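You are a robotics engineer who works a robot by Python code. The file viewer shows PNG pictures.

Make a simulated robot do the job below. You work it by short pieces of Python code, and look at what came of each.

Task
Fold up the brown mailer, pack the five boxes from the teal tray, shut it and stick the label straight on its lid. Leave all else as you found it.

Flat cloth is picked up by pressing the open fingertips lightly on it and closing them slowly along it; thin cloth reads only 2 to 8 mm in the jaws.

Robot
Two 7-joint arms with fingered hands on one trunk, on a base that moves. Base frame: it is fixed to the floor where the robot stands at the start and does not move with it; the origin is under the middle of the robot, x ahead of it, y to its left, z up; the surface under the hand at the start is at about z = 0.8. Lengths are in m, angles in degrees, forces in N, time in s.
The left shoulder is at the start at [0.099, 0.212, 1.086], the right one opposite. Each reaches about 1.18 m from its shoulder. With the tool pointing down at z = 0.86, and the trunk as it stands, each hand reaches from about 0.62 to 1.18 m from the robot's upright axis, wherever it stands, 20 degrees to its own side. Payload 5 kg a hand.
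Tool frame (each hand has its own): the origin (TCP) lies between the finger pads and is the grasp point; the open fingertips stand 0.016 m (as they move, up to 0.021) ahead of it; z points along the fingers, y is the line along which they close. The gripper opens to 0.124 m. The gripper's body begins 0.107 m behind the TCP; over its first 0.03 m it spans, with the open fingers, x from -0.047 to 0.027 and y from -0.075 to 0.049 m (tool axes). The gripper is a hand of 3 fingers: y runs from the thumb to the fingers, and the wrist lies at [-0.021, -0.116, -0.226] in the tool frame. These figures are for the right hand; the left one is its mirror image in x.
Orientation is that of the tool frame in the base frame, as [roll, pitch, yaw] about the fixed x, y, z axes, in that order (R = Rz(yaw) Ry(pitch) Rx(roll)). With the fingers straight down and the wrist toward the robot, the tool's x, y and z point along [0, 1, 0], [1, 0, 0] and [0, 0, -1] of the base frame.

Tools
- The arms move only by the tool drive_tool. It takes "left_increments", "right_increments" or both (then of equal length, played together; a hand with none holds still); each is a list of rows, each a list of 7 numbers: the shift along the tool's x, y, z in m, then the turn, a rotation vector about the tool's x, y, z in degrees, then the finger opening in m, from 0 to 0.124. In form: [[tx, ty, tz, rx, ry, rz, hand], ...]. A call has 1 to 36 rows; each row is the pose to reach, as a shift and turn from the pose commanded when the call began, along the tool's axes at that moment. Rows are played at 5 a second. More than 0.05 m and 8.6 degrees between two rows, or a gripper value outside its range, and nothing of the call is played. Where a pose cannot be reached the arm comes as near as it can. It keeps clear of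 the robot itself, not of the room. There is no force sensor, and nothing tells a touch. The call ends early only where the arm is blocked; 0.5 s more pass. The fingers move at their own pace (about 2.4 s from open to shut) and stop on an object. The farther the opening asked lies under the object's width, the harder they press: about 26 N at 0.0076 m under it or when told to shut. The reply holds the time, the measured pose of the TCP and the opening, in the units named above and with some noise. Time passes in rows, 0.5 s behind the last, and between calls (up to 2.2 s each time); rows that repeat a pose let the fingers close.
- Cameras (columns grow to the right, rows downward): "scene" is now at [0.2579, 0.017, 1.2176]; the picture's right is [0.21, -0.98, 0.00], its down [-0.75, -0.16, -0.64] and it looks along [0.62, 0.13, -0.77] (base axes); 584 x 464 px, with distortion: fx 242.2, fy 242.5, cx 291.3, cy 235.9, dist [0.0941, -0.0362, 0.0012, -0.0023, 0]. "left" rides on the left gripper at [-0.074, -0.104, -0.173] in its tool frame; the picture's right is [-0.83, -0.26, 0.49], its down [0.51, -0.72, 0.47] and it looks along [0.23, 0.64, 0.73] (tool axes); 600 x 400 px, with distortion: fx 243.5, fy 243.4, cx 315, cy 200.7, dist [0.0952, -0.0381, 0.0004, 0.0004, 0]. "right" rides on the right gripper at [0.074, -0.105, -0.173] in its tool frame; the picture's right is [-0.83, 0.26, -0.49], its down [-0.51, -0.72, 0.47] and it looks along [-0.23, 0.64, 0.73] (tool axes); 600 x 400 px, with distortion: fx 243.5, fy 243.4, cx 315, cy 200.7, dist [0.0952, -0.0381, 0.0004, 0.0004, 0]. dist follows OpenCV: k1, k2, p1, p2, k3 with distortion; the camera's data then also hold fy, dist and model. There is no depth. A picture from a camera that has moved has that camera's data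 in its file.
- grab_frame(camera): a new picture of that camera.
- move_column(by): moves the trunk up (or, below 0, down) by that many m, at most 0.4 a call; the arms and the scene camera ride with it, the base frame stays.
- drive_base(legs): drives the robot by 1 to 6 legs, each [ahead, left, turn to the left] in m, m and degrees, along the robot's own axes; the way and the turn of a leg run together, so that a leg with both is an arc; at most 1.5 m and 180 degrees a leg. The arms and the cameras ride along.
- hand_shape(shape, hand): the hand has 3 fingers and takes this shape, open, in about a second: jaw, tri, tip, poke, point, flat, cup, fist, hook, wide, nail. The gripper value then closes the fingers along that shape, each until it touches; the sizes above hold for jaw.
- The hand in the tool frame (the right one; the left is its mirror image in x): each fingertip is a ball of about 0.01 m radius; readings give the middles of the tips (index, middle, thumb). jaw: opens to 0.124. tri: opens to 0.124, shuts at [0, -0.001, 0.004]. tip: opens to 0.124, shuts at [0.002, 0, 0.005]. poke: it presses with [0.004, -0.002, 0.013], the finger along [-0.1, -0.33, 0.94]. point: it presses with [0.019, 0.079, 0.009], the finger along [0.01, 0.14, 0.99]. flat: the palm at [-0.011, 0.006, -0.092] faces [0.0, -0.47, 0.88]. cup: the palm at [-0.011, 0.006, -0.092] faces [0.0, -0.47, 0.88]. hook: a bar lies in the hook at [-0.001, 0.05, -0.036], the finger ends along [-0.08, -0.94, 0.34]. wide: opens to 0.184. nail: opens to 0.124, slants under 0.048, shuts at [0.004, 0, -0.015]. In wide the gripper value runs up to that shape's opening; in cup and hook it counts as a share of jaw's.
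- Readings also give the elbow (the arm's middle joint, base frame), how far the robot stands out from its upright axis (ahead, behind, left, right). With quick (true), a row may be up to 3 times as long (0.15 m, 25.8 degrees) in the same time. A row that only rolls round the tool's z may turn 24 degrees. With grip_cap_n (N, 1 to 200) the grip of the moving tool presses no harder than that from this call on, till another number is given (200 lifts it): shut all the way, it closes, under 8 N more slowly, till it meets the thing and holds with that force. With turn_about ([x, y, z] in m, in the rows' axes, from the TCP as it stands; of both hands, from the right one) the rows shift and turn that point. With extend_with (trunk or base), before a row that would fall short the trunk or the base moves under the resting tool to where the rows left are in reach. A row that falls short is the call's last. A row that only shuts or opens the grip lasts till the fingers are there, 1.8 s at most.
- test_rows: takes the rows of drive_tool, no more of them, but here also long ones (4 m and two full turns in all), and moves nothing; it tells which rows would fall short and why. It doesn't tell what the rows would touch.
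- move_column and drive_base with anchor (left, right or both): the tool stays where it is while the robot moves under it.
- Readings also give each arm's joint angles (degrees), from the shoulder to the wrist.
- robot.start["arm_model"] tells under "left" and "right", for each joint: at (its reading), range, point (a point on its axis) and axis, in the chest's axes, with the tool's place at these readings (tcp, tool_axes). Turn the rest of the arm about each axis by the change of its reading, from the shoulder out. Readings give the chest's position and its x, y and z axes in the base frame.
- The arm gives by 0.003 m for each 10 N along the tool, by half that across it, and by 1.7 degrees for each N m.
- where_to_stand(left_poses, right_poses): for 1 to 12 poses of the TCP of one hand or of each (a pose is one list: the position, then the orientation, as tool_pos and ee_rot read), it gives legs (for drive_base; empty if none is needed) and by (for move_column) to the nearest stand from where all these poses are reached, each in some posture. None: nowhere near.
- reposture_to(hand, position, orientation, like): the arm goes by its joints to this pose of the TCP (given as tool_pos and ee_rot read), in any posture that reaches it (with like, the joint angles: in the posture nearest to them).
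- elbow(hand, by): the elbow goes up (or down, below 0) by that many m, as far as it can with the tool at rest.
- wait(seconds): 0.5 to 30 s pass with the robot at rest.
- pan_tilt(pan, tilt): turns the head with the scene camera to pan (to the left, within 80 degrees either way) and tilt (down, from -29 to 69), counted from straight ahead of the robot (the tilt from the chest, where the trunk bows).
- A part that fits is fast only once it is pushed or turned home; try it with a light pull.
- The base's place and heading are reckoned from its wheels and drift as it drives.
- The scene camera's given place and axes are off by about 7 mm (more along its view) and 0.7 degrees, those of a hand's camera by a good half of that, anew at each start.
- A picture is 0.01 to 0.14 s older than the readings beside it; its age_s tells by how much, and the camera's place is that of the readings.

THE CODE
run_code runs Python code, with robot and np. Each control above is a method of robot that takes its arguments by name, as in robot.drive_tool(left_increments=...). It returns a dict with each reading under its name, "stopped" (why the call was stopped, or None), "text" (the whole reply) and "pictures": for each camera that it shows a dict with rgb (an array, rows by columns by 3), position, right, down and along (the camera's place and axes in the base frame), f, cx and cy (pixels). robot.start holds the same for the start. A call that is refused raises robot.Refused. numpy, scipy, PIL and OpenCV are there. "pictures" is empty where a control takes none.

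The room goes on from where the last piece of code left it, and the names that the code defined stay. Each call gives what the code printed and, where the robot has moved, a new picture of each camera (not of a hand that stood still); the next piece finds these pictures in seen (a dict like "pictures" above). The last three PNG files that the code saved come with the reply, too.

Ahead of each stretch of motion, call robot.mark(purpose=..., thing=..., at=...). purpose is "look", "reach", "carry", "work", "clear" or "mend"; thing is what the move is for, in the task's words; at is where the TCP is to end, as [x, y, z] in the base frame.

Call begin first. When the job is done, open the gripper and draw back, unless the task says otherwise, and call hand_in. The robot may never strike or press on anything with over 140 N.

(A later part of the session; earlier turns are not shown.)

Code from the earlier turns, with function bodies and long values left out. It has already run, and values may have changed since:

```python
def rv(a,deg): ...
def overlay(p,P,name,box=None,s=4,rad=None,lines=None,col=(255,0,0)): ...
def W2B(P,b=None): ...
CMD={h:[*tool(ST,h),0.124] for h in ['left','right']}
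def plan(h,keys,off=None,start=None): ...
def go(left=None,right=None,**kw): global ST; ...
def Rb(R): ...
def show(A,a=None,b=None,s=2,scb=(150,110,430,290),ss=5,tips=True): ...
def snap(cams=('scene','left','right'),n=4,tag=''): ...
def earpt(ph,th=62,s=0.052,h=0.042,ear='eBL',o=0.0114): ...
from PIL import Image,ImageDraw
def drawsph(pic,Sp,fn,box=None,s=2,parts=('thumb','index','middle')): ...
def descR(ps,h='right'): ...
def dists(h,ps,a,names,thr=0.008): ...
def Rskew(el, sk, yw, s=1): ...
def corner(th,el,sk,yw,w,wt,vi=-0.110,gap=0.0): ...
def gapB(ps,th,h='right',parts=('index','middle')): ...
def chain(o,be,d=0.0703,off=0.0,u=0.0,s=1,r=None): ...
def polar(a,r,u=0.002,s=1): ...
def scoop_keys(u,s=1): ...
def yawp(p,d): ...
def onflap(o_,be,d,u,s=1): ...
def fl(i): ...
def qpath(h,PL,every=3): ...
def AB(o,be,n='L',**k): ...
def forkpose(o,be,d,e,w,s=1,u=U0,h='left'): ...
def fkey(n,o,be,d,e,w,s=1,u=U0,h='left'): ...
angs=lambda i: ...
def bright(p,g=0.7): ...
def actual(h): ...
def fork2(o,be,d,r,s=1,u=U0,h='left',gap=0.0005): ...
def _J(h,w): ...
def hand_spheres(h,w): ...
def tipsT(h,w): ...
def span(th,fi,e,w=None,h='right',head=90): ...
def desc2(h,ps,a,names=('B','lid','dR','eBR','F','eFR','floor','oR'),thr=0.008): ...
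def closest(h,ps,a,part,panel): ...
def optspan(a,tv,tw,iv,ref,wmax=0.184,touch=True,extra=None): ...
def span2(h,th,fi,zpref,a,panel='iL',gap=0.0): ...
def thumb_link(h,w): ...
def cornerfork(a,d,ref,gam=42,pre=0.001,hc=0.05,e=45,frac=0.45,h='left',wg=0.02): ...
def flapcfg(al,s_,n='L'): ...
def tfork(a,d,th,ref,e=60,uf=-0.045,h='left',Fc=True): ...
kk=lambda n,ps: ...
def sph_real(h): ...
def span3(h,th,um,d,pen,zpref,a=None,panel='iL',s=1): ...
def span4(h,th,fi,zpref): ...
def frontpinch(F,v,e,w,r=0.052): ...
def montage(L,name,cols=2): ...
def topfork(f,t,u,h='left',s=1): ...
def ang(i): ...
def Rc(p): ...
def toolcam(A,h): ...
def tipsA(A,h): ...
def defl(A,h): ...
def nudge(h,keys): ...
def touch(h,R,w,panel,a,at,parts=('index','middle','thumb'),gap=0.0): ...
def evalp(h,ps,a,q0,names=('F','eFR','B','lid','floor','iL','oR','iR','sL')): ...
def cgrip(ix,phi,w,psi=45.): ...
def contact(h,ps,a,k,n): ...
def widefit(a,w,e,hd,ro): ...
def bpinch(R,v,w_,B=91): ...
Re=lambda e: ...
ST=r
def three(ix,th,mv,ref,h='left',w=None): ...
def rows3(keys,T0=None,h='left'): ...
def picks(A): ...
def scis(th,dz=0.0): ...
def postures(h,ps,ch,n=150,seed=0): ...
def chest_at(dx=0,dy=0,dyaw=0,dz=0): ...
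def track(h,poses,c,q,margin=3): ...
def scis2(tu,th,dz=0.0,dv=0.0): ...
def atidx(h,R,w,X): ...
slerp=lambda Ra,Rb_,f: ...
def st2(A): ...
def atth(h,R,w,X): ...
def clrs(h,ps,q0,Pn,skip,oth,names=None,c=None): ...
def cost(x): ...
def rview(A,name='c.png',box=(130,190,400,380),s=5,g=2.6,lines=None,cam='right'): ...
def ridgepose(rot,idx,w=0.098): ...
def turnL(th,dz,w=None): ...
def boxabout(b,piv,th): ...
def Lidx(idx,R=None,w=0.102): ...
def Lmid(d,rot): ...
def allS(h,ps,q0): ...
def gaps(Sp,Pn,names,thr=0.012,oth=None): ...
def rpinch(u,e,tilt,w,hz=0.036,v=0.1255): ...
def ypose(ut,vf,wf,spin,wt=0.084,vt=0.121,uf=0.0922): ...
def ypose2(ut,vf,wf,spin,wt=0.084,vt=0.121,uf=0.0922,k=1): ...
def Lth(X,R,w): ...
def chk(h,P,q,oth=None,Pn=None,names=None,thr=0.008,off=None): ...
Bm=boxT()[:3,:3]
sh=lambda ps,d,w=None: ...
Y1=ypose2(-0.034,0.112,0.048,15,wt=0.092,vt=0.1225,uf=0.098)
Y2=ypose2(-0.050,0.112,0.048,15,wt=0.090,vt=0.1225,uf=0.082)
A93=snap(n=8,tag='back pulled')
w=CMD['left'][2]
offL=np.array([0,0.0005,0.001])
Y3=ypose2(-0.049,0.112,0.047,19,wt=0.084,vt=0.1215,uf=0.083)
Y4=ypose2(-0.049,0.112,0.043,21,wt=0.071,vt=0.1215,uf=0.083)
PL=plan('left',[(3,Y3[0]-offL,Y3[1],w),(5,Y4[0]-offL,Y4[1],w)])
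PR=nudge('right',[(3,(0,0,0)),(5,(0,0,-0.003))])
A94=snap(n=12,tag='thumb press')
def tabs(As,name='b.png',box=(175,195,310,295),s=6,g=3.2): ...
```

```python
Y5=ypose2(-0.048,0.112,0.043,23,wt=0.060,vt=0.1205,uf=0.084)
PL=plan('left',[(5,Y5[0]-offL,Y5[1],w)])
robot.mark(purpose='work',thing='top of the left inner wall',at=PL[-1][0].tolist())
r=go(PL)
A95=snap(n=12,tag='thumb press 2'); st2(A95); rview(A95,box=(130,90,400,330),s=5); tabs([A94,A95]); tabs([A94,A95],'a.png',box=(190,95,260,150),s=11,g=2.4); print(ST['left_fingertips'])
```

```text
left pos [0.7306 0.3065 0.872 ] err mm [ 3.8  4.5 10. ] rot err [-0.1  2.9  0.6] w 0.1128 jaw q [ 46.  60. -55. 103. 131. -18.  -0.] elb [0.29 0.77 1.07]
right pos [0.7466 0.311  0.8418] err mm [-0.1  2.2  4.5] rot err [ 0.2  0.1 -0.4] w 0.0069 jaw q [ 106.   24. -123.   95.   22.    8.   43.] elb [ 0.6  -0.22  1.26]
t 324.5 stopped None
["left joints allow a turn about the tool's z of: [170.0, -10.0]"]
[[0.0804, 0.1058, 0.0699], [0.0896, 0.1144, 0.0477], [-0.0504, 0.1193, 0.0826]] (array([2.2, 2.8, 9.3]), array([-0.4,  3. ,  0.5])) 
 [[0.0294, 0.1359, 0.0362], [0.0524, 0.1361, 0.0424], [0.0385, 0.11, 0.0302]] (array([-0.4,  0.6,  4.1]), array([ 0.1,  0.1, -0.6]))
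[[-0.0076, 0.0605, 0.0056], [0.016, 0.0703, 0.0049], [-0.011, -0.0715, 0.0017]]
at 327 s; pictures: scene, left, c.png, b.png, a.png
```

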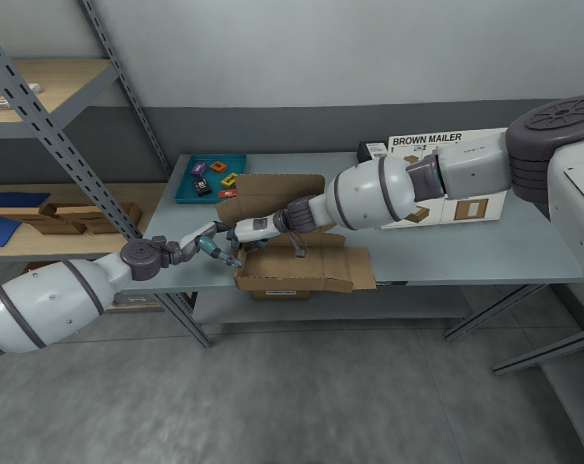

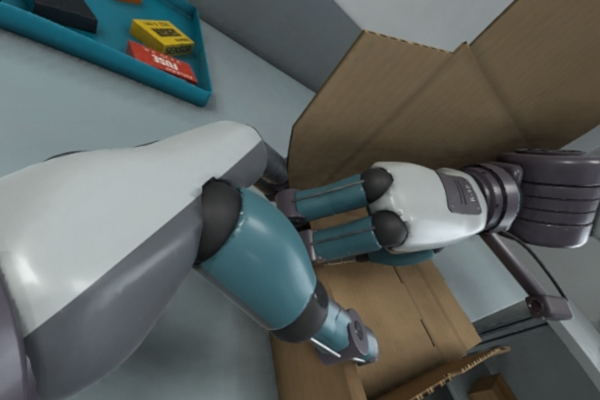

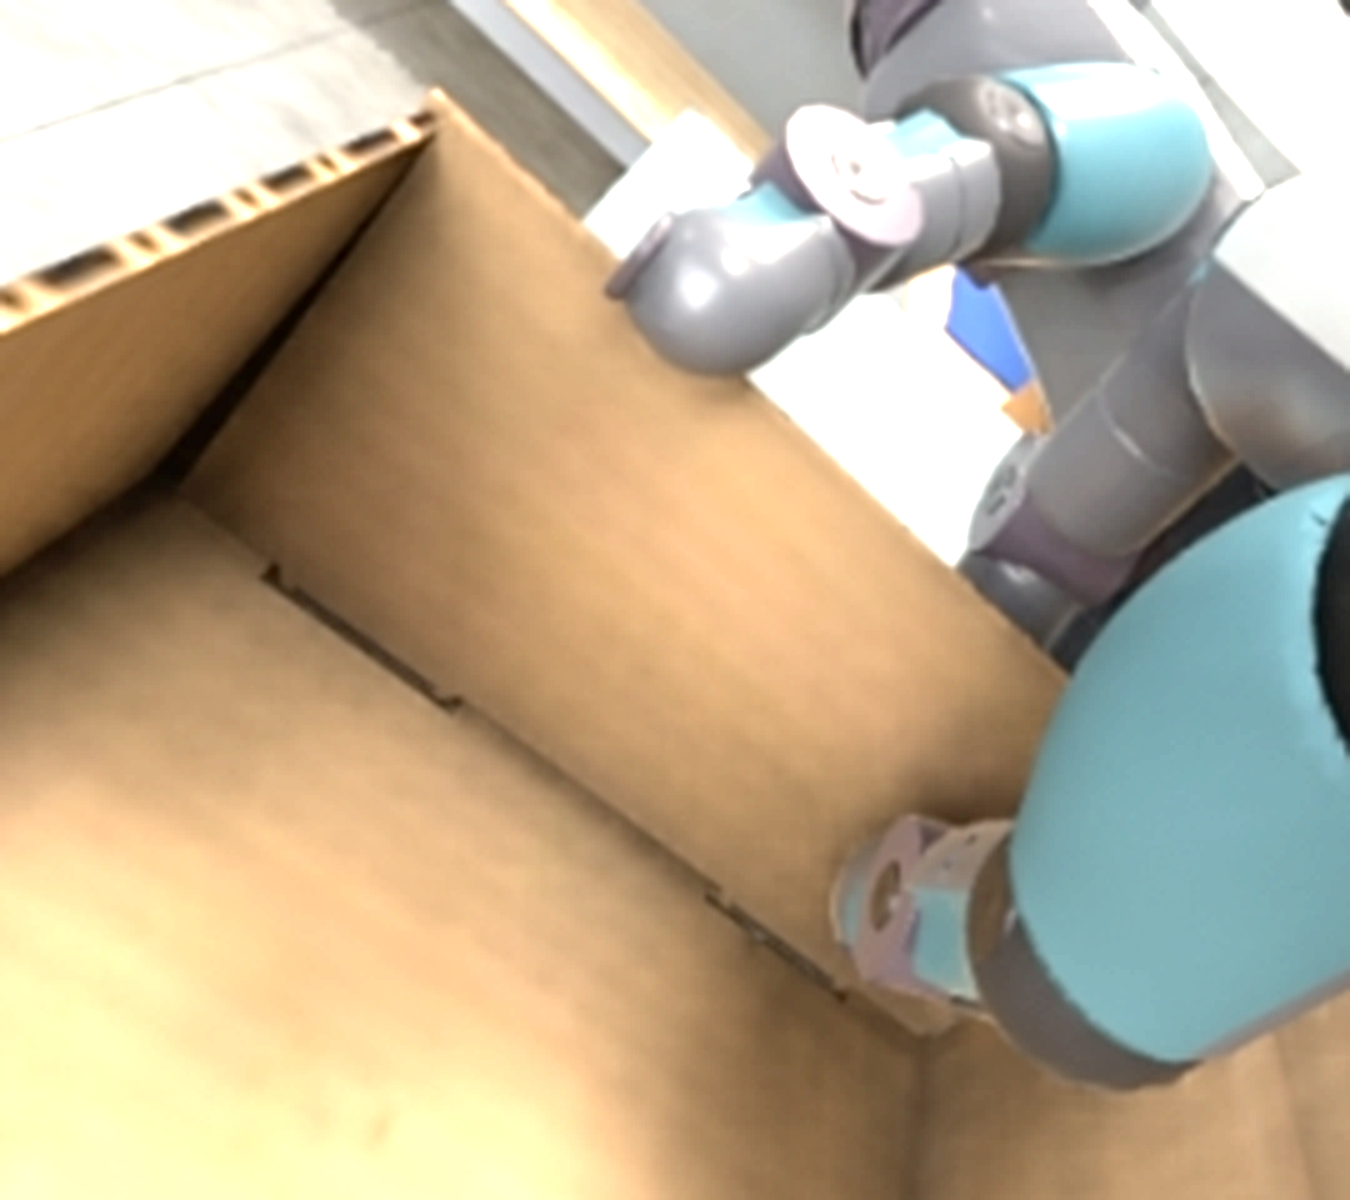

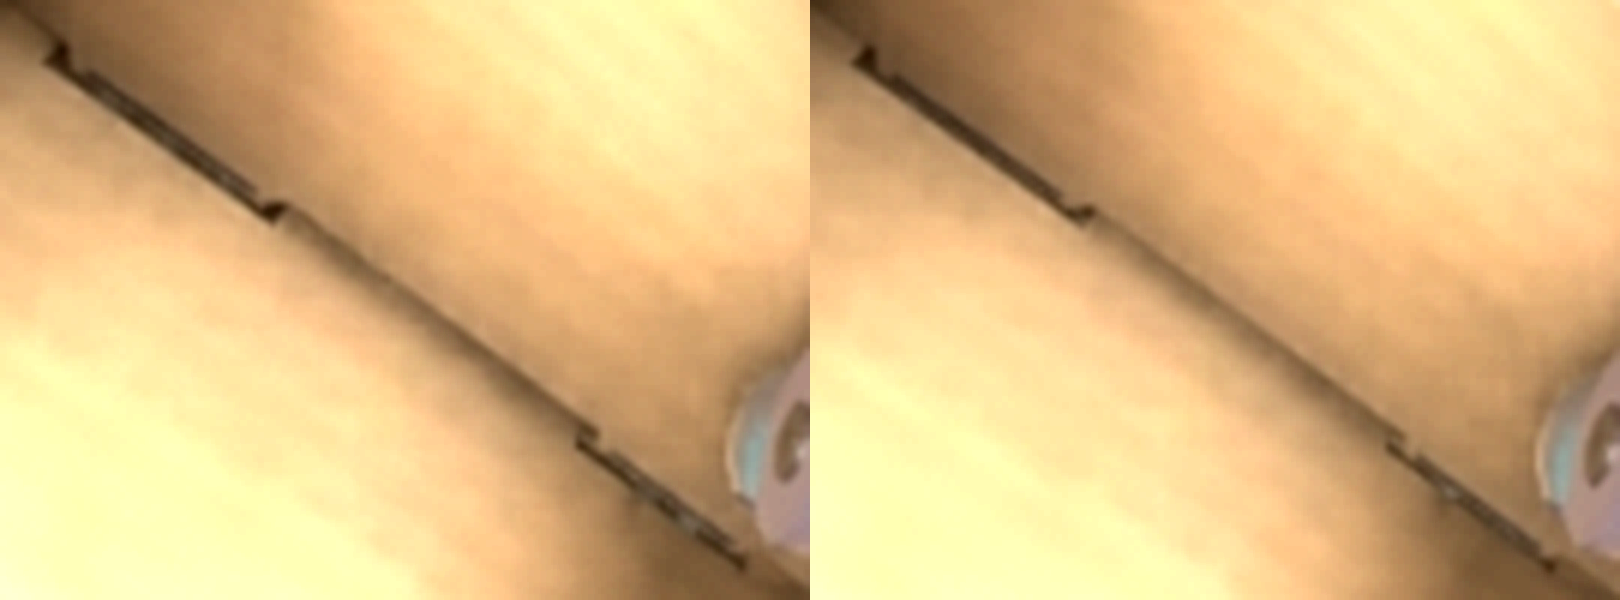

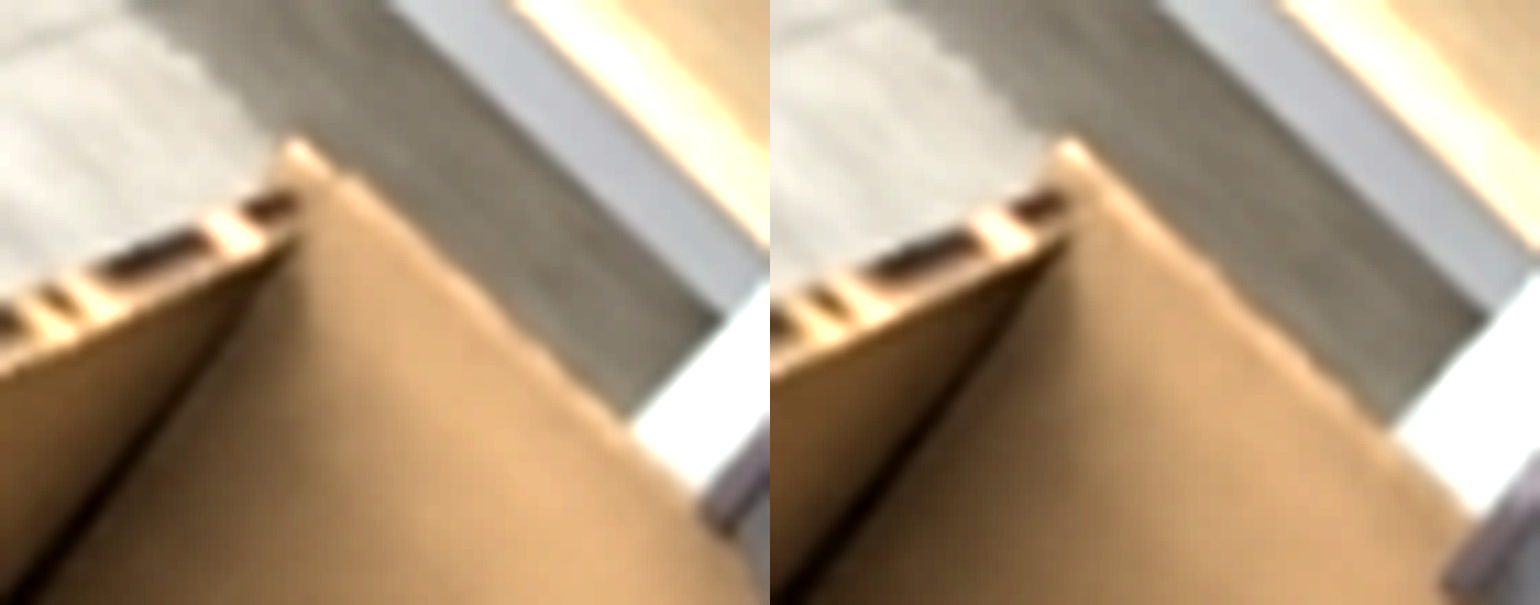

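```python
Y6=ypose2(-0.048,0.112,0.042,25,wt=0.050,vt=0.1205,uf=0.084)
PL=plan('left',[(5,Y6[0]-offL,Y6[1],w)])
p0,R0,w0=CMD['right']; f0=p0+R0@np.array([-0.004,0.012,0.004]); R1=rv(Bm[:,0],4)@R0
print(W2B(p0+R0@np.array([0,-0.013,0.004])).round(4), W2B(f0-R1@np.array([-0.004,0.012,0.004])+R1@np.array([0,-0.013,0.004])).round(4))
PR=plan('right',[(5,f0-R1@np.array([-0.004,0.012,0.004]),R1,0.0)])
robot.mark(purpose='work',thing='top of the left inner wall',at=PL[-1][0].tolist())
r=go(PL,PR)
A96=snap(n=12,tag='thumb press 3'); st2(A96); rview(A96,box=(130,90,400,330),s=5); tabs([A95,A96]); tabs([A95,A96],'a.png',box=(190,85,260,150),s=11,g=2.4); print(ST['left_fingertips'])
```

```text
[0.04   0.1124 0.0262] [0.04   0.1132 0.0246]
left pos [0.7314 0.3063 0.87  ] err mm [ 5.2  4.6 13.5] rot err [-0.4  4.1  0.8] w 0.1141 jaw q [ 46.  60. -55. 104. 130. -17.  -3.] elb [0.29 0.77 1.08]
right pos [0.7465 0.311  0.8415] err mm [-0.2  2.1  5. ] rot err [-0.4  0.1 -0.5] w 0.0069 jaw q [ 103.   26. -120.   95.   21.   10.   40.] elb [ 0.59 -0.23  1.24]
t 329.1 stopped None
["left joints allow a turn about the tool's z of: [170.0, -10.0]", "right joints allow a turn about the tool's z of: [180.0, -260.0]"]
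[[0.0839, 0.1064, 0.0691], [0.0918, 0.1165, 0.0478], [-0.0492, 0.1179, 0.0797]] (array([ 4. ,  4.2, 11.6]), array([-0.4,  4.2,  1. ])) 
 [[0.0282, 0.1369, 0.0374], [0.0516, 0.1376, 0.0418], [0.0373, 0.1115, 0.0299]] (array([-1.6,  1.5,  5.5]), array([-0.4,  0. , -0.4]))
[[-0.0077, 0.063, 0.006], [0.016, 0.0703, 0.0049], [-0.0153, -0.0708, 0.0017]]
at 329 s; pictures: scene, right, left, c.png, b.png, a.png
```

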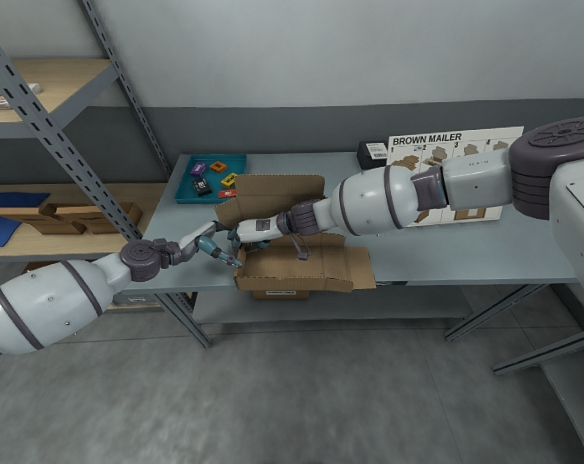

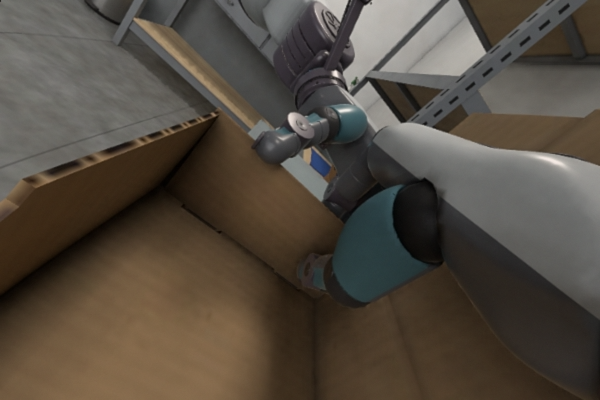

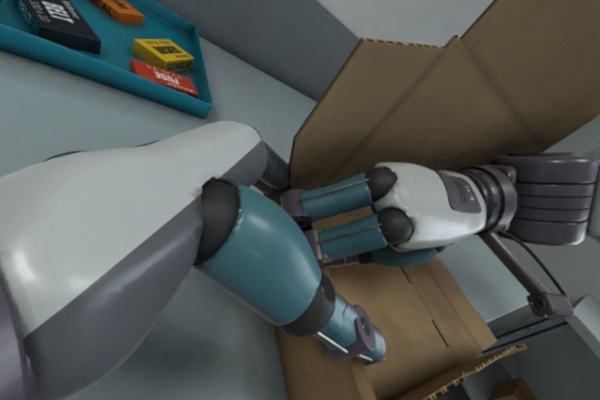

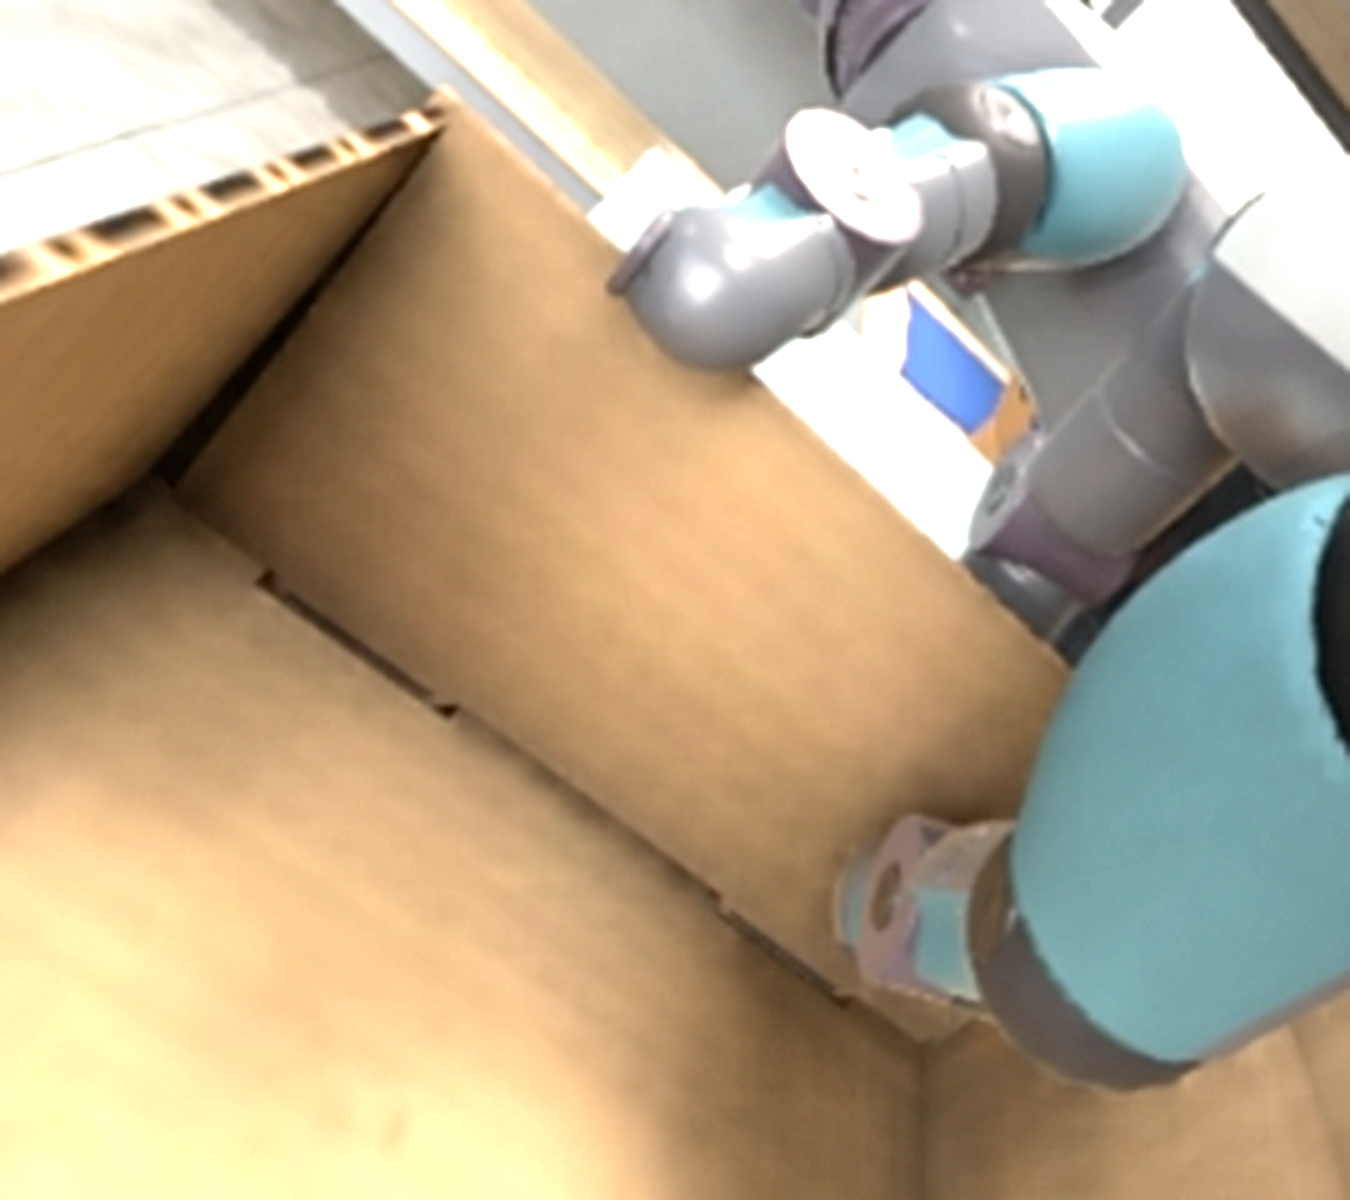

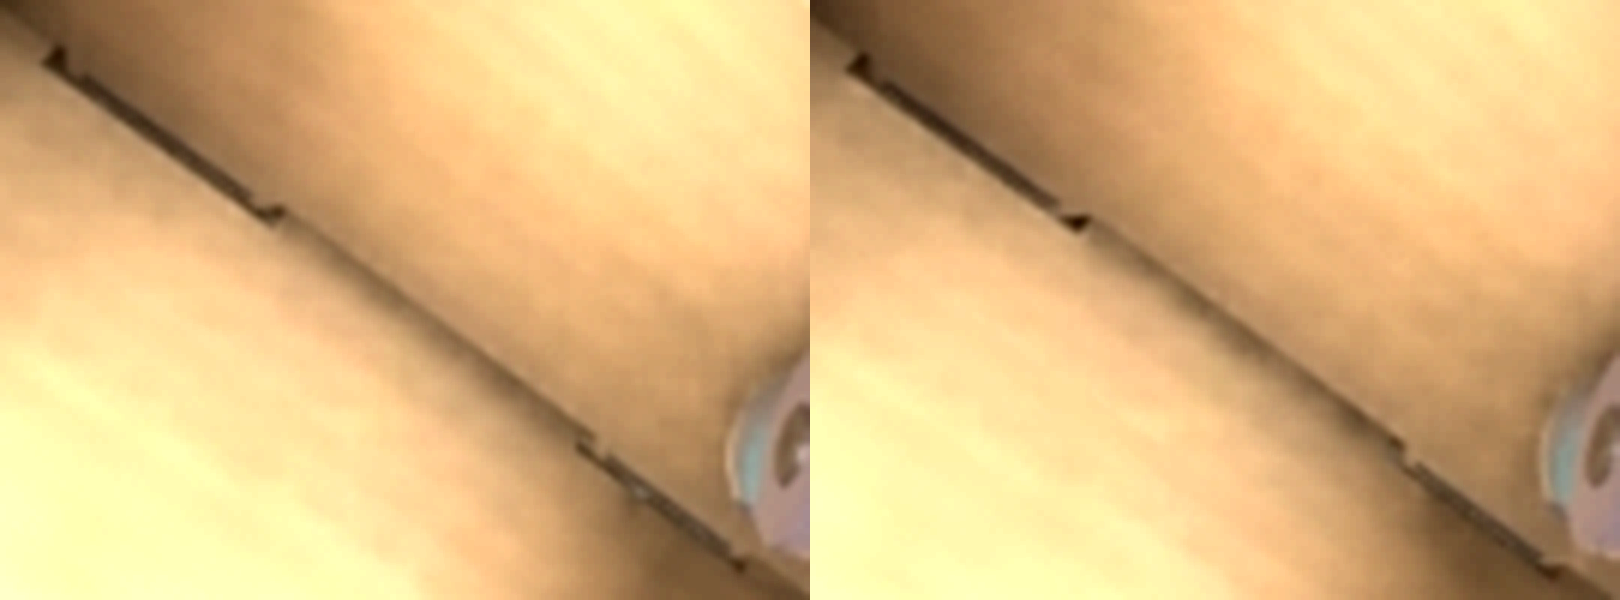

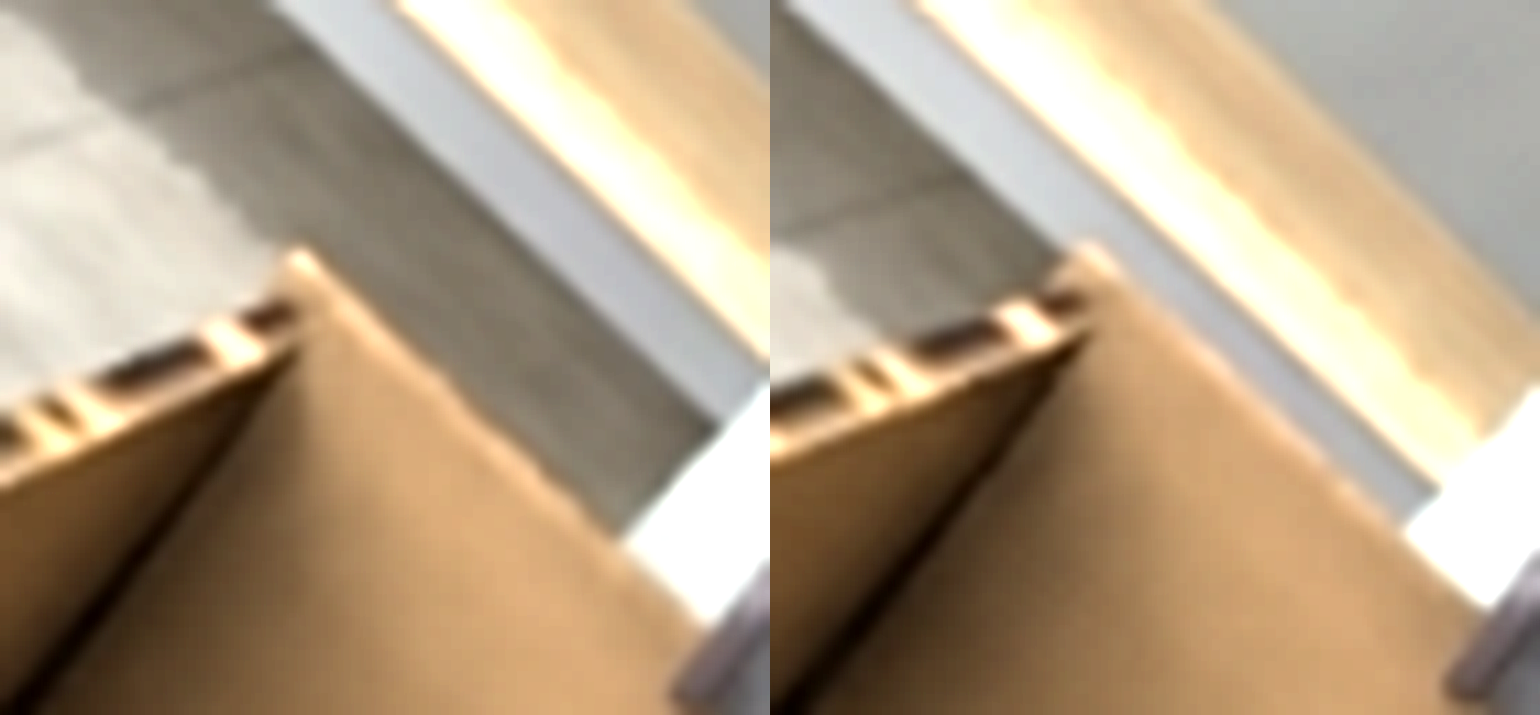

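```python
Y7=ypose2(-0.048,0.112,0.041,26,wt=0.042,vt=0.122,uf=0.084)
PL=plan('left',[(5,Y7[0]-offL,Y7[1],w)])
p0,R0,w0=CMD['right']; f0=p0+R0@np.array([-0.004,0.012,0.004]); R1=rv(Bm[:,0],3)@R0
PR=plan('right',[(5,f0-R1@np.array([-0.004,0.012,0.004])+[0,0.001,-0.002],R1,0.0)])
robot.mark(purpose='work',thing='top of the left inner wall',at=PL[-1][0].tolist())
r=go(PL,PR)
A97=snap(n=16,tag='thumb press 4'); st2(A97); rview(A97,box=(130,90,400,330),s=5); tabs([A96,A97]); tabs([A96,A97],'a.png',box=(190,85,260,150),s=11,g=2.4); print(ST['left_fingertips'])
```

```text
left pos [0.728  0.3077 0.866 ] err mm [ 2.3  5.4 14. ] rot err [-0.4  4.   0.8] w 0.1151 jaw q [ 43.  59. -52. 103. 130. -18.  -8.] elb [0.28 0.77 1.07]
right pos [0.7451 0.3101 0.8418] err mm [-1.6  0.   8. ] rot err [-0.8 -0.1 -0.8] w 0.0079 jaw q [ 100.   28. -117.   94.   21.   11.   39.] elb [ 0.58 -0.25  1.22]
t 330.9 stopped None
["left joints allow a turn about the tool's z of: [170.0, -10.0]", "right joints allow a turn about the tool's z of: [190.0, -250.0]"]
[[0.0855, 0.1059, 0.0708], [0.089, 0.1164, 0.0485], [-0.0506, 0.1155, 0.0789]] (array([ 0.9,  4.7, 12.8]), array([-0.4,  4. ,  0.7])) 
 [[0.0273, 0.1382, 0.0377], [0.0506, 0.1377, 0.0408], [0.0374, 0.1121, 0.028]] (array([-2.7,  0.6,  6.4]), array([-0.8,  0. , -0.8]))
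[[-0.0089, 0.0688, 0.0051], [0.016, 0.0703, 0.0049], [-0.023, -0.0671, 0.0029]]
at 331 s; pictures: scene, left, c.png, b.png, a.png
```

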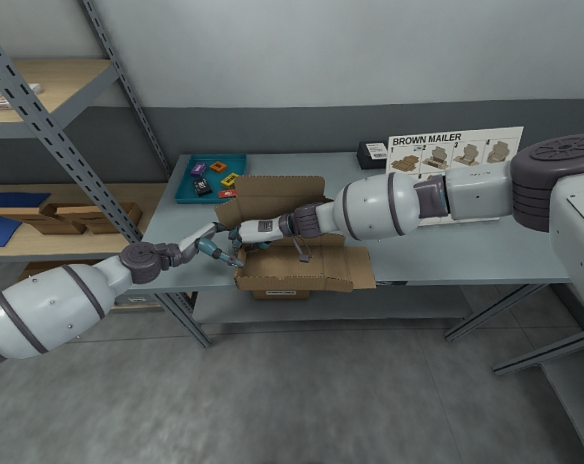

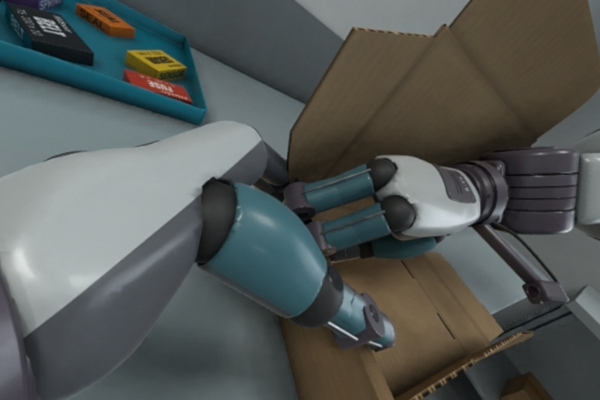

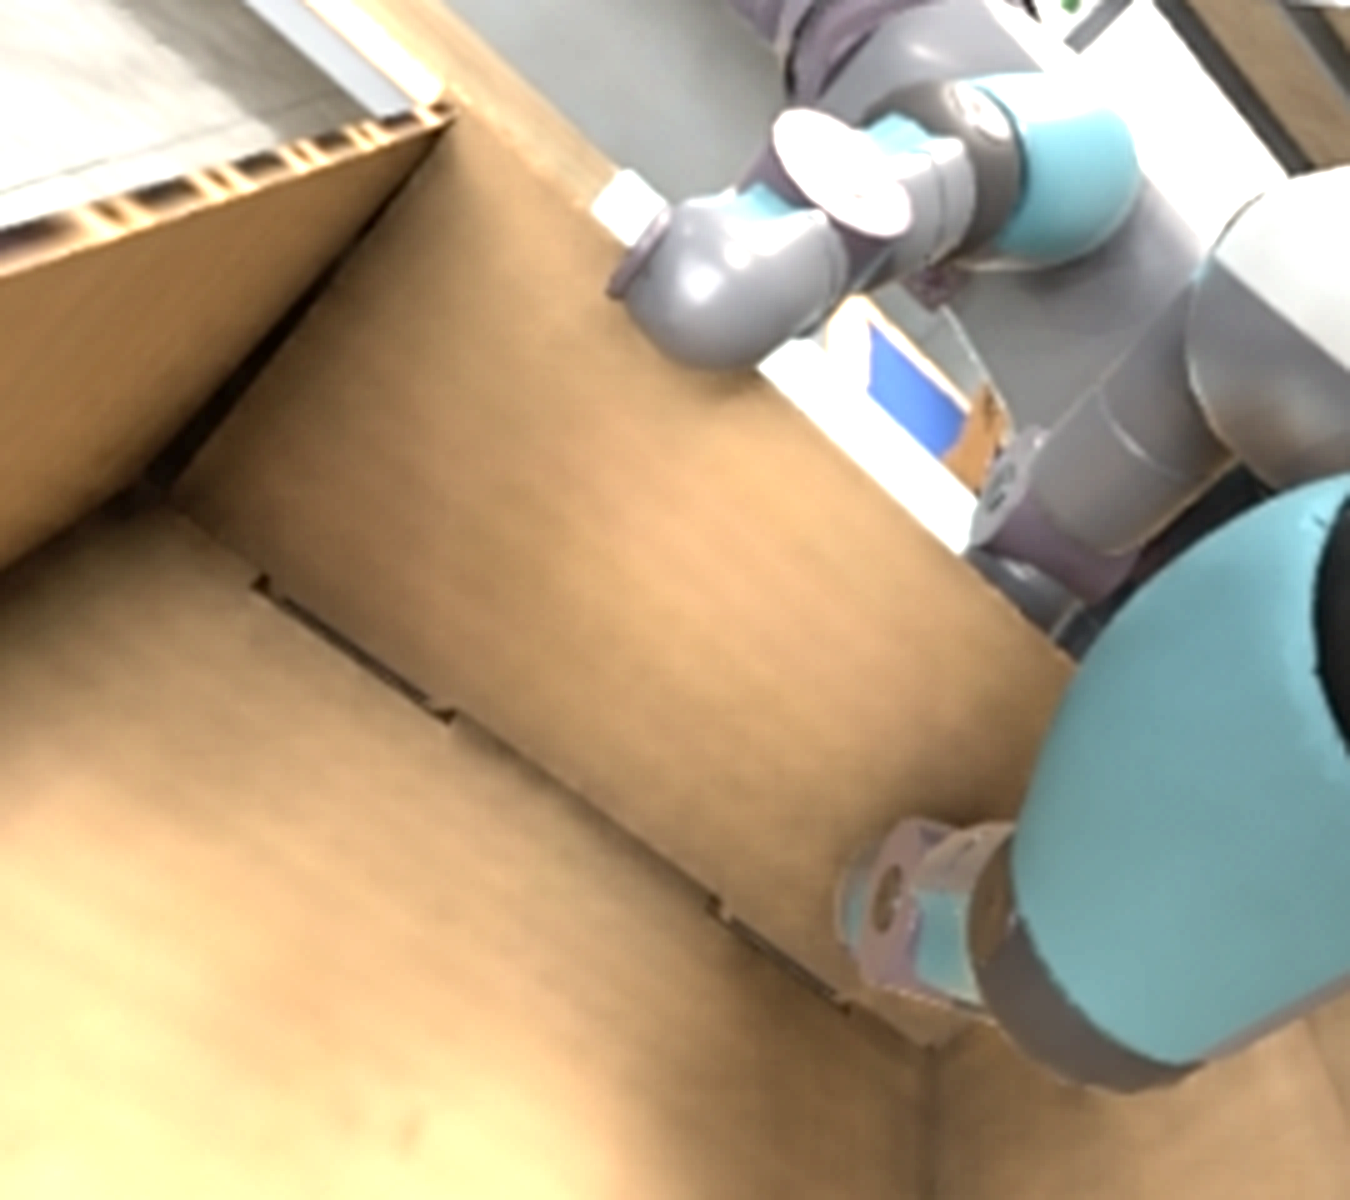

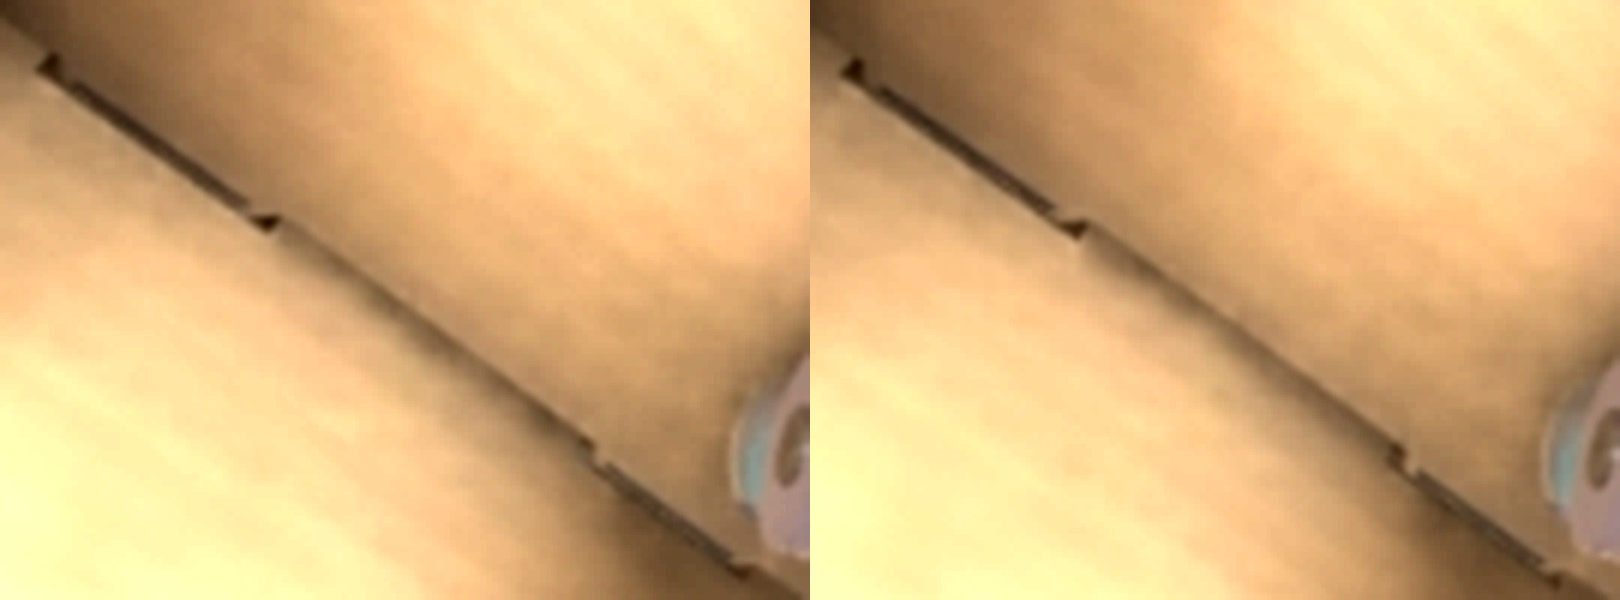

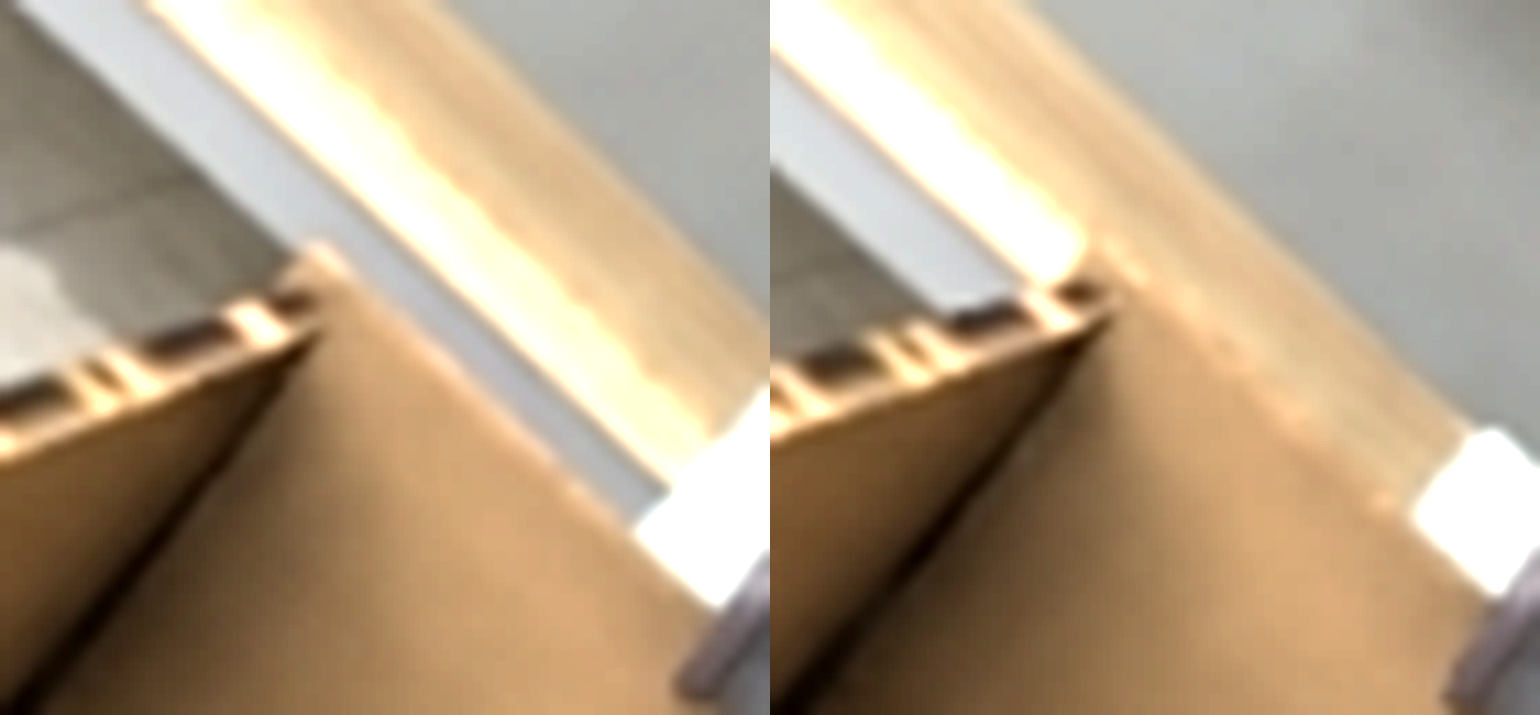

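```python
p0,R0,w0=CMD['right']
PR=plan('right',[(3,p0+[0,0,0.004],R0,0.0)])
robot.mark(purpose='work',thing='left inner wall of the mailer',at=PR[-1][0].tolist())
r=go(None,PR,grip_cap_n=5)
A98=snap(n=16,tag='slack'); st2(A98); rview(A98,box=(130,90,400,330),s=5); tabs([A97,A98]); print(ST['left_fingertips'],ST['right_fingertips'])
```

```text
left pos [0.7279 0.3068 0.8633] err mm [ 2.2  4.5 11.3] rot err [-0.4  3.   0. ] w 0.1094 jaw q [ 42.  58. -50. 103. 130. -18. -10.] elb [0.28 0.76 1.06]
right pos [0.7457 0.3113 0.8424] err mm [-1.   1.2  4.6] rot err [-0.4 -0.1 -0.6] w 0.0086 jaw q [ 100.   28. -117.   94.   21.   11.   38.] elb [ 0.58 -0.25  1.21]
t 332.1 stopped None
["right joints allow a turn about the tool's z of: [190.0, -250.0]"]
[[0.0871, 0.1058, 0.0717], [0.0894, 0.1154, 0.0487], [-0.049, 0.114, 0.0849]] (array([ 1.4,  3.6, 13.3]), array([-0.6,  4.2,  0.7])) 
 [[0.0297, 0.1377, 0.0398], [0.0531, 0.1371, 0.044], [0.0396, 0.1118, 0.0278]] (array([-0.2, -0.4,  3.8]), array([-0.2, -0.2, -0.6]))
[[-0.009, 0.0698, 0.004], [0.016, 0.0703, 0.0049], [-0.0278, -0.0658, 0.001]] [[0.0084, 0.0132, 0.0042], [-0.0154, 0.013, 0.005], [0.0004, -0.016, 0.0041]]
at 336 s; pictures: scene, c.png, b.png
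```

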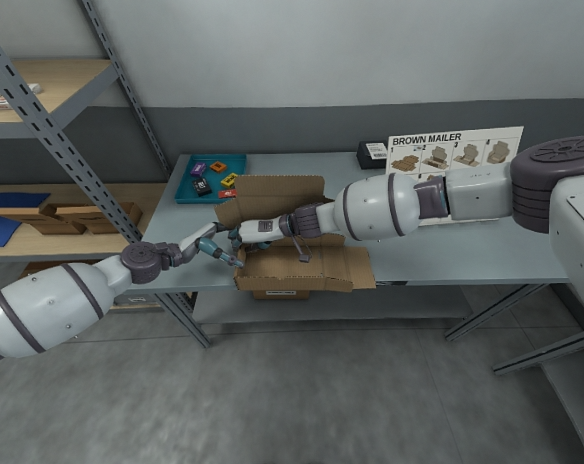

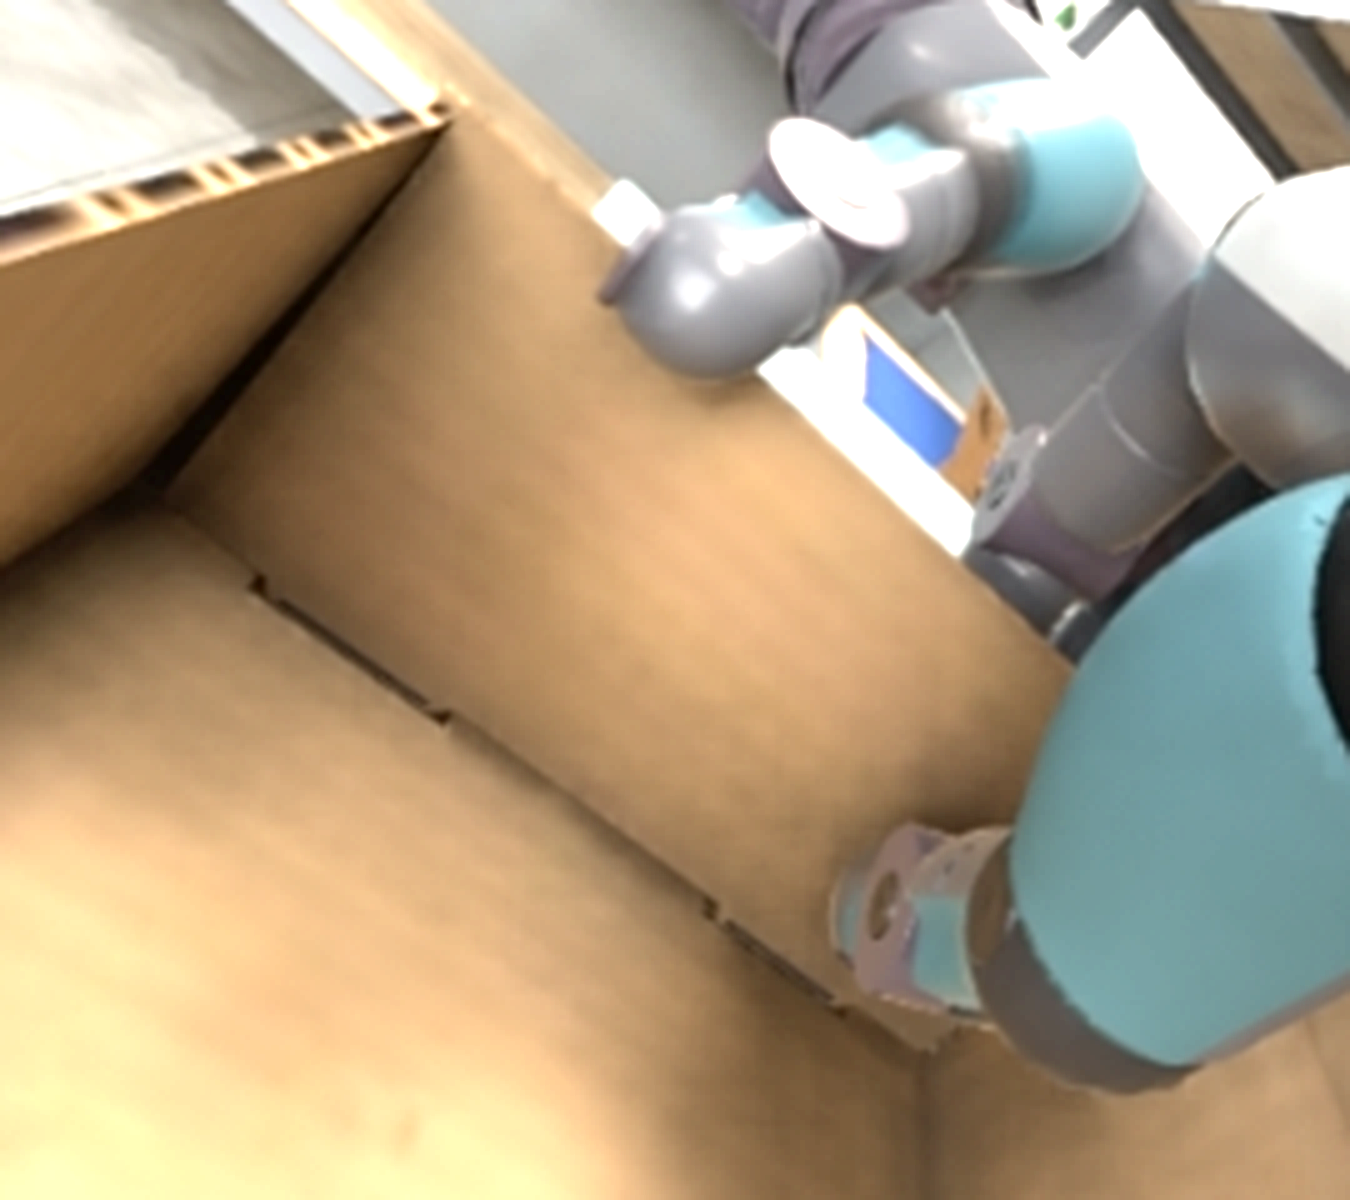

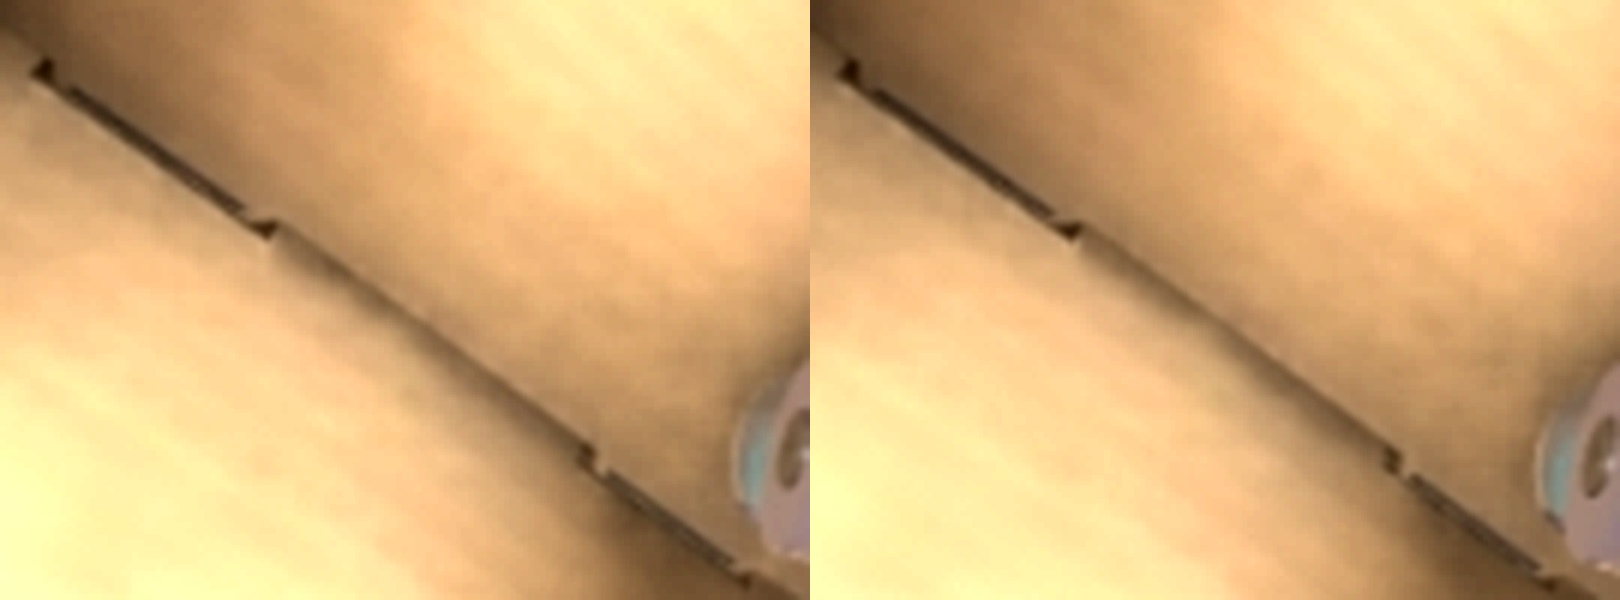

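```python
p0,R0,w0=CMD['right']
PR=[[p0+[0,0,0.002],R0,0.021]]*2+[[p0+[0,0,0.003],R0,0.021]]*6
Y8=ypose2(-0.048,0.112,0.046,21,wt=0.092,vt=0.1225,uf=0.085)
PL=[CMD['left']]*2+plan('left',[(6,Y8[0]-offL,Y8[1],w)])
robot.mark(purpose='work',thing='left inner wall: check that the tabs hold',at=PL[-1][0].tolist())
r=go(PL,PR)
A99=snap(n=8,tag='test lock'); st2(A99); show(A99,{'B':90}); rview(A99,box=(130,90,400,330),s=5); print(ST['left_fingertips'],ST['right_fingertips'])
```

```text
left pos [0.7301 0.302  0.8811] err mm [ 1.  -1.3  1.9] rot err [-0.1  0.1  0.2] w 0.1158 jaw q [ 53.  61. -62. 103. 131. -20.  11.] elb [0.31 0.78 1.1 ]
right pos [0.7473 0.3107 0.8435] err mm [0.6 0.6 2.7] rot err [ 0.4  0.1 -0. ] w 0.0199 jaw q [ 100.   28. -116.   94.   20.   12.   38.] elb [ 0.58 -0.25  1.21]
t 339.2 stopped None
["left joints allow a turn about the tool's z of: [180.0, -180.0]", "right joints allow a turn about the tool's z of: [180.0, -250.0]"]
[[0.0783, 0.1026, 0.0699], [0.0837, 0.1112, 0.0463], [-0.0505, 0.1204, 0.093]] (array([-1.7, -0.6,  1.8]), array([-0. ,  0.3,  0.2])) 
 [[0.0303, 0.1457, 0.0445], [0.0545, 0.1447, 0.0498], [0.0419, 0.1095, 0.0265]] (array([1.2, 1.1, 2.3]), array([ 0.5, -0.1, -0.2]))
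[[-0.0077, 0.0607, 0.0065], [0.016, 0.0703, 0.0049], [0.0001, -0.0711, 0.003]] [[0.0087, 0.0204, 0.0047], [-0.0161, 0.0203, 0.0045], [0.0, -0.0207, 0.0046]]
at 339 s; pictures: scene, right, left, a.png, b.png, c.png
```

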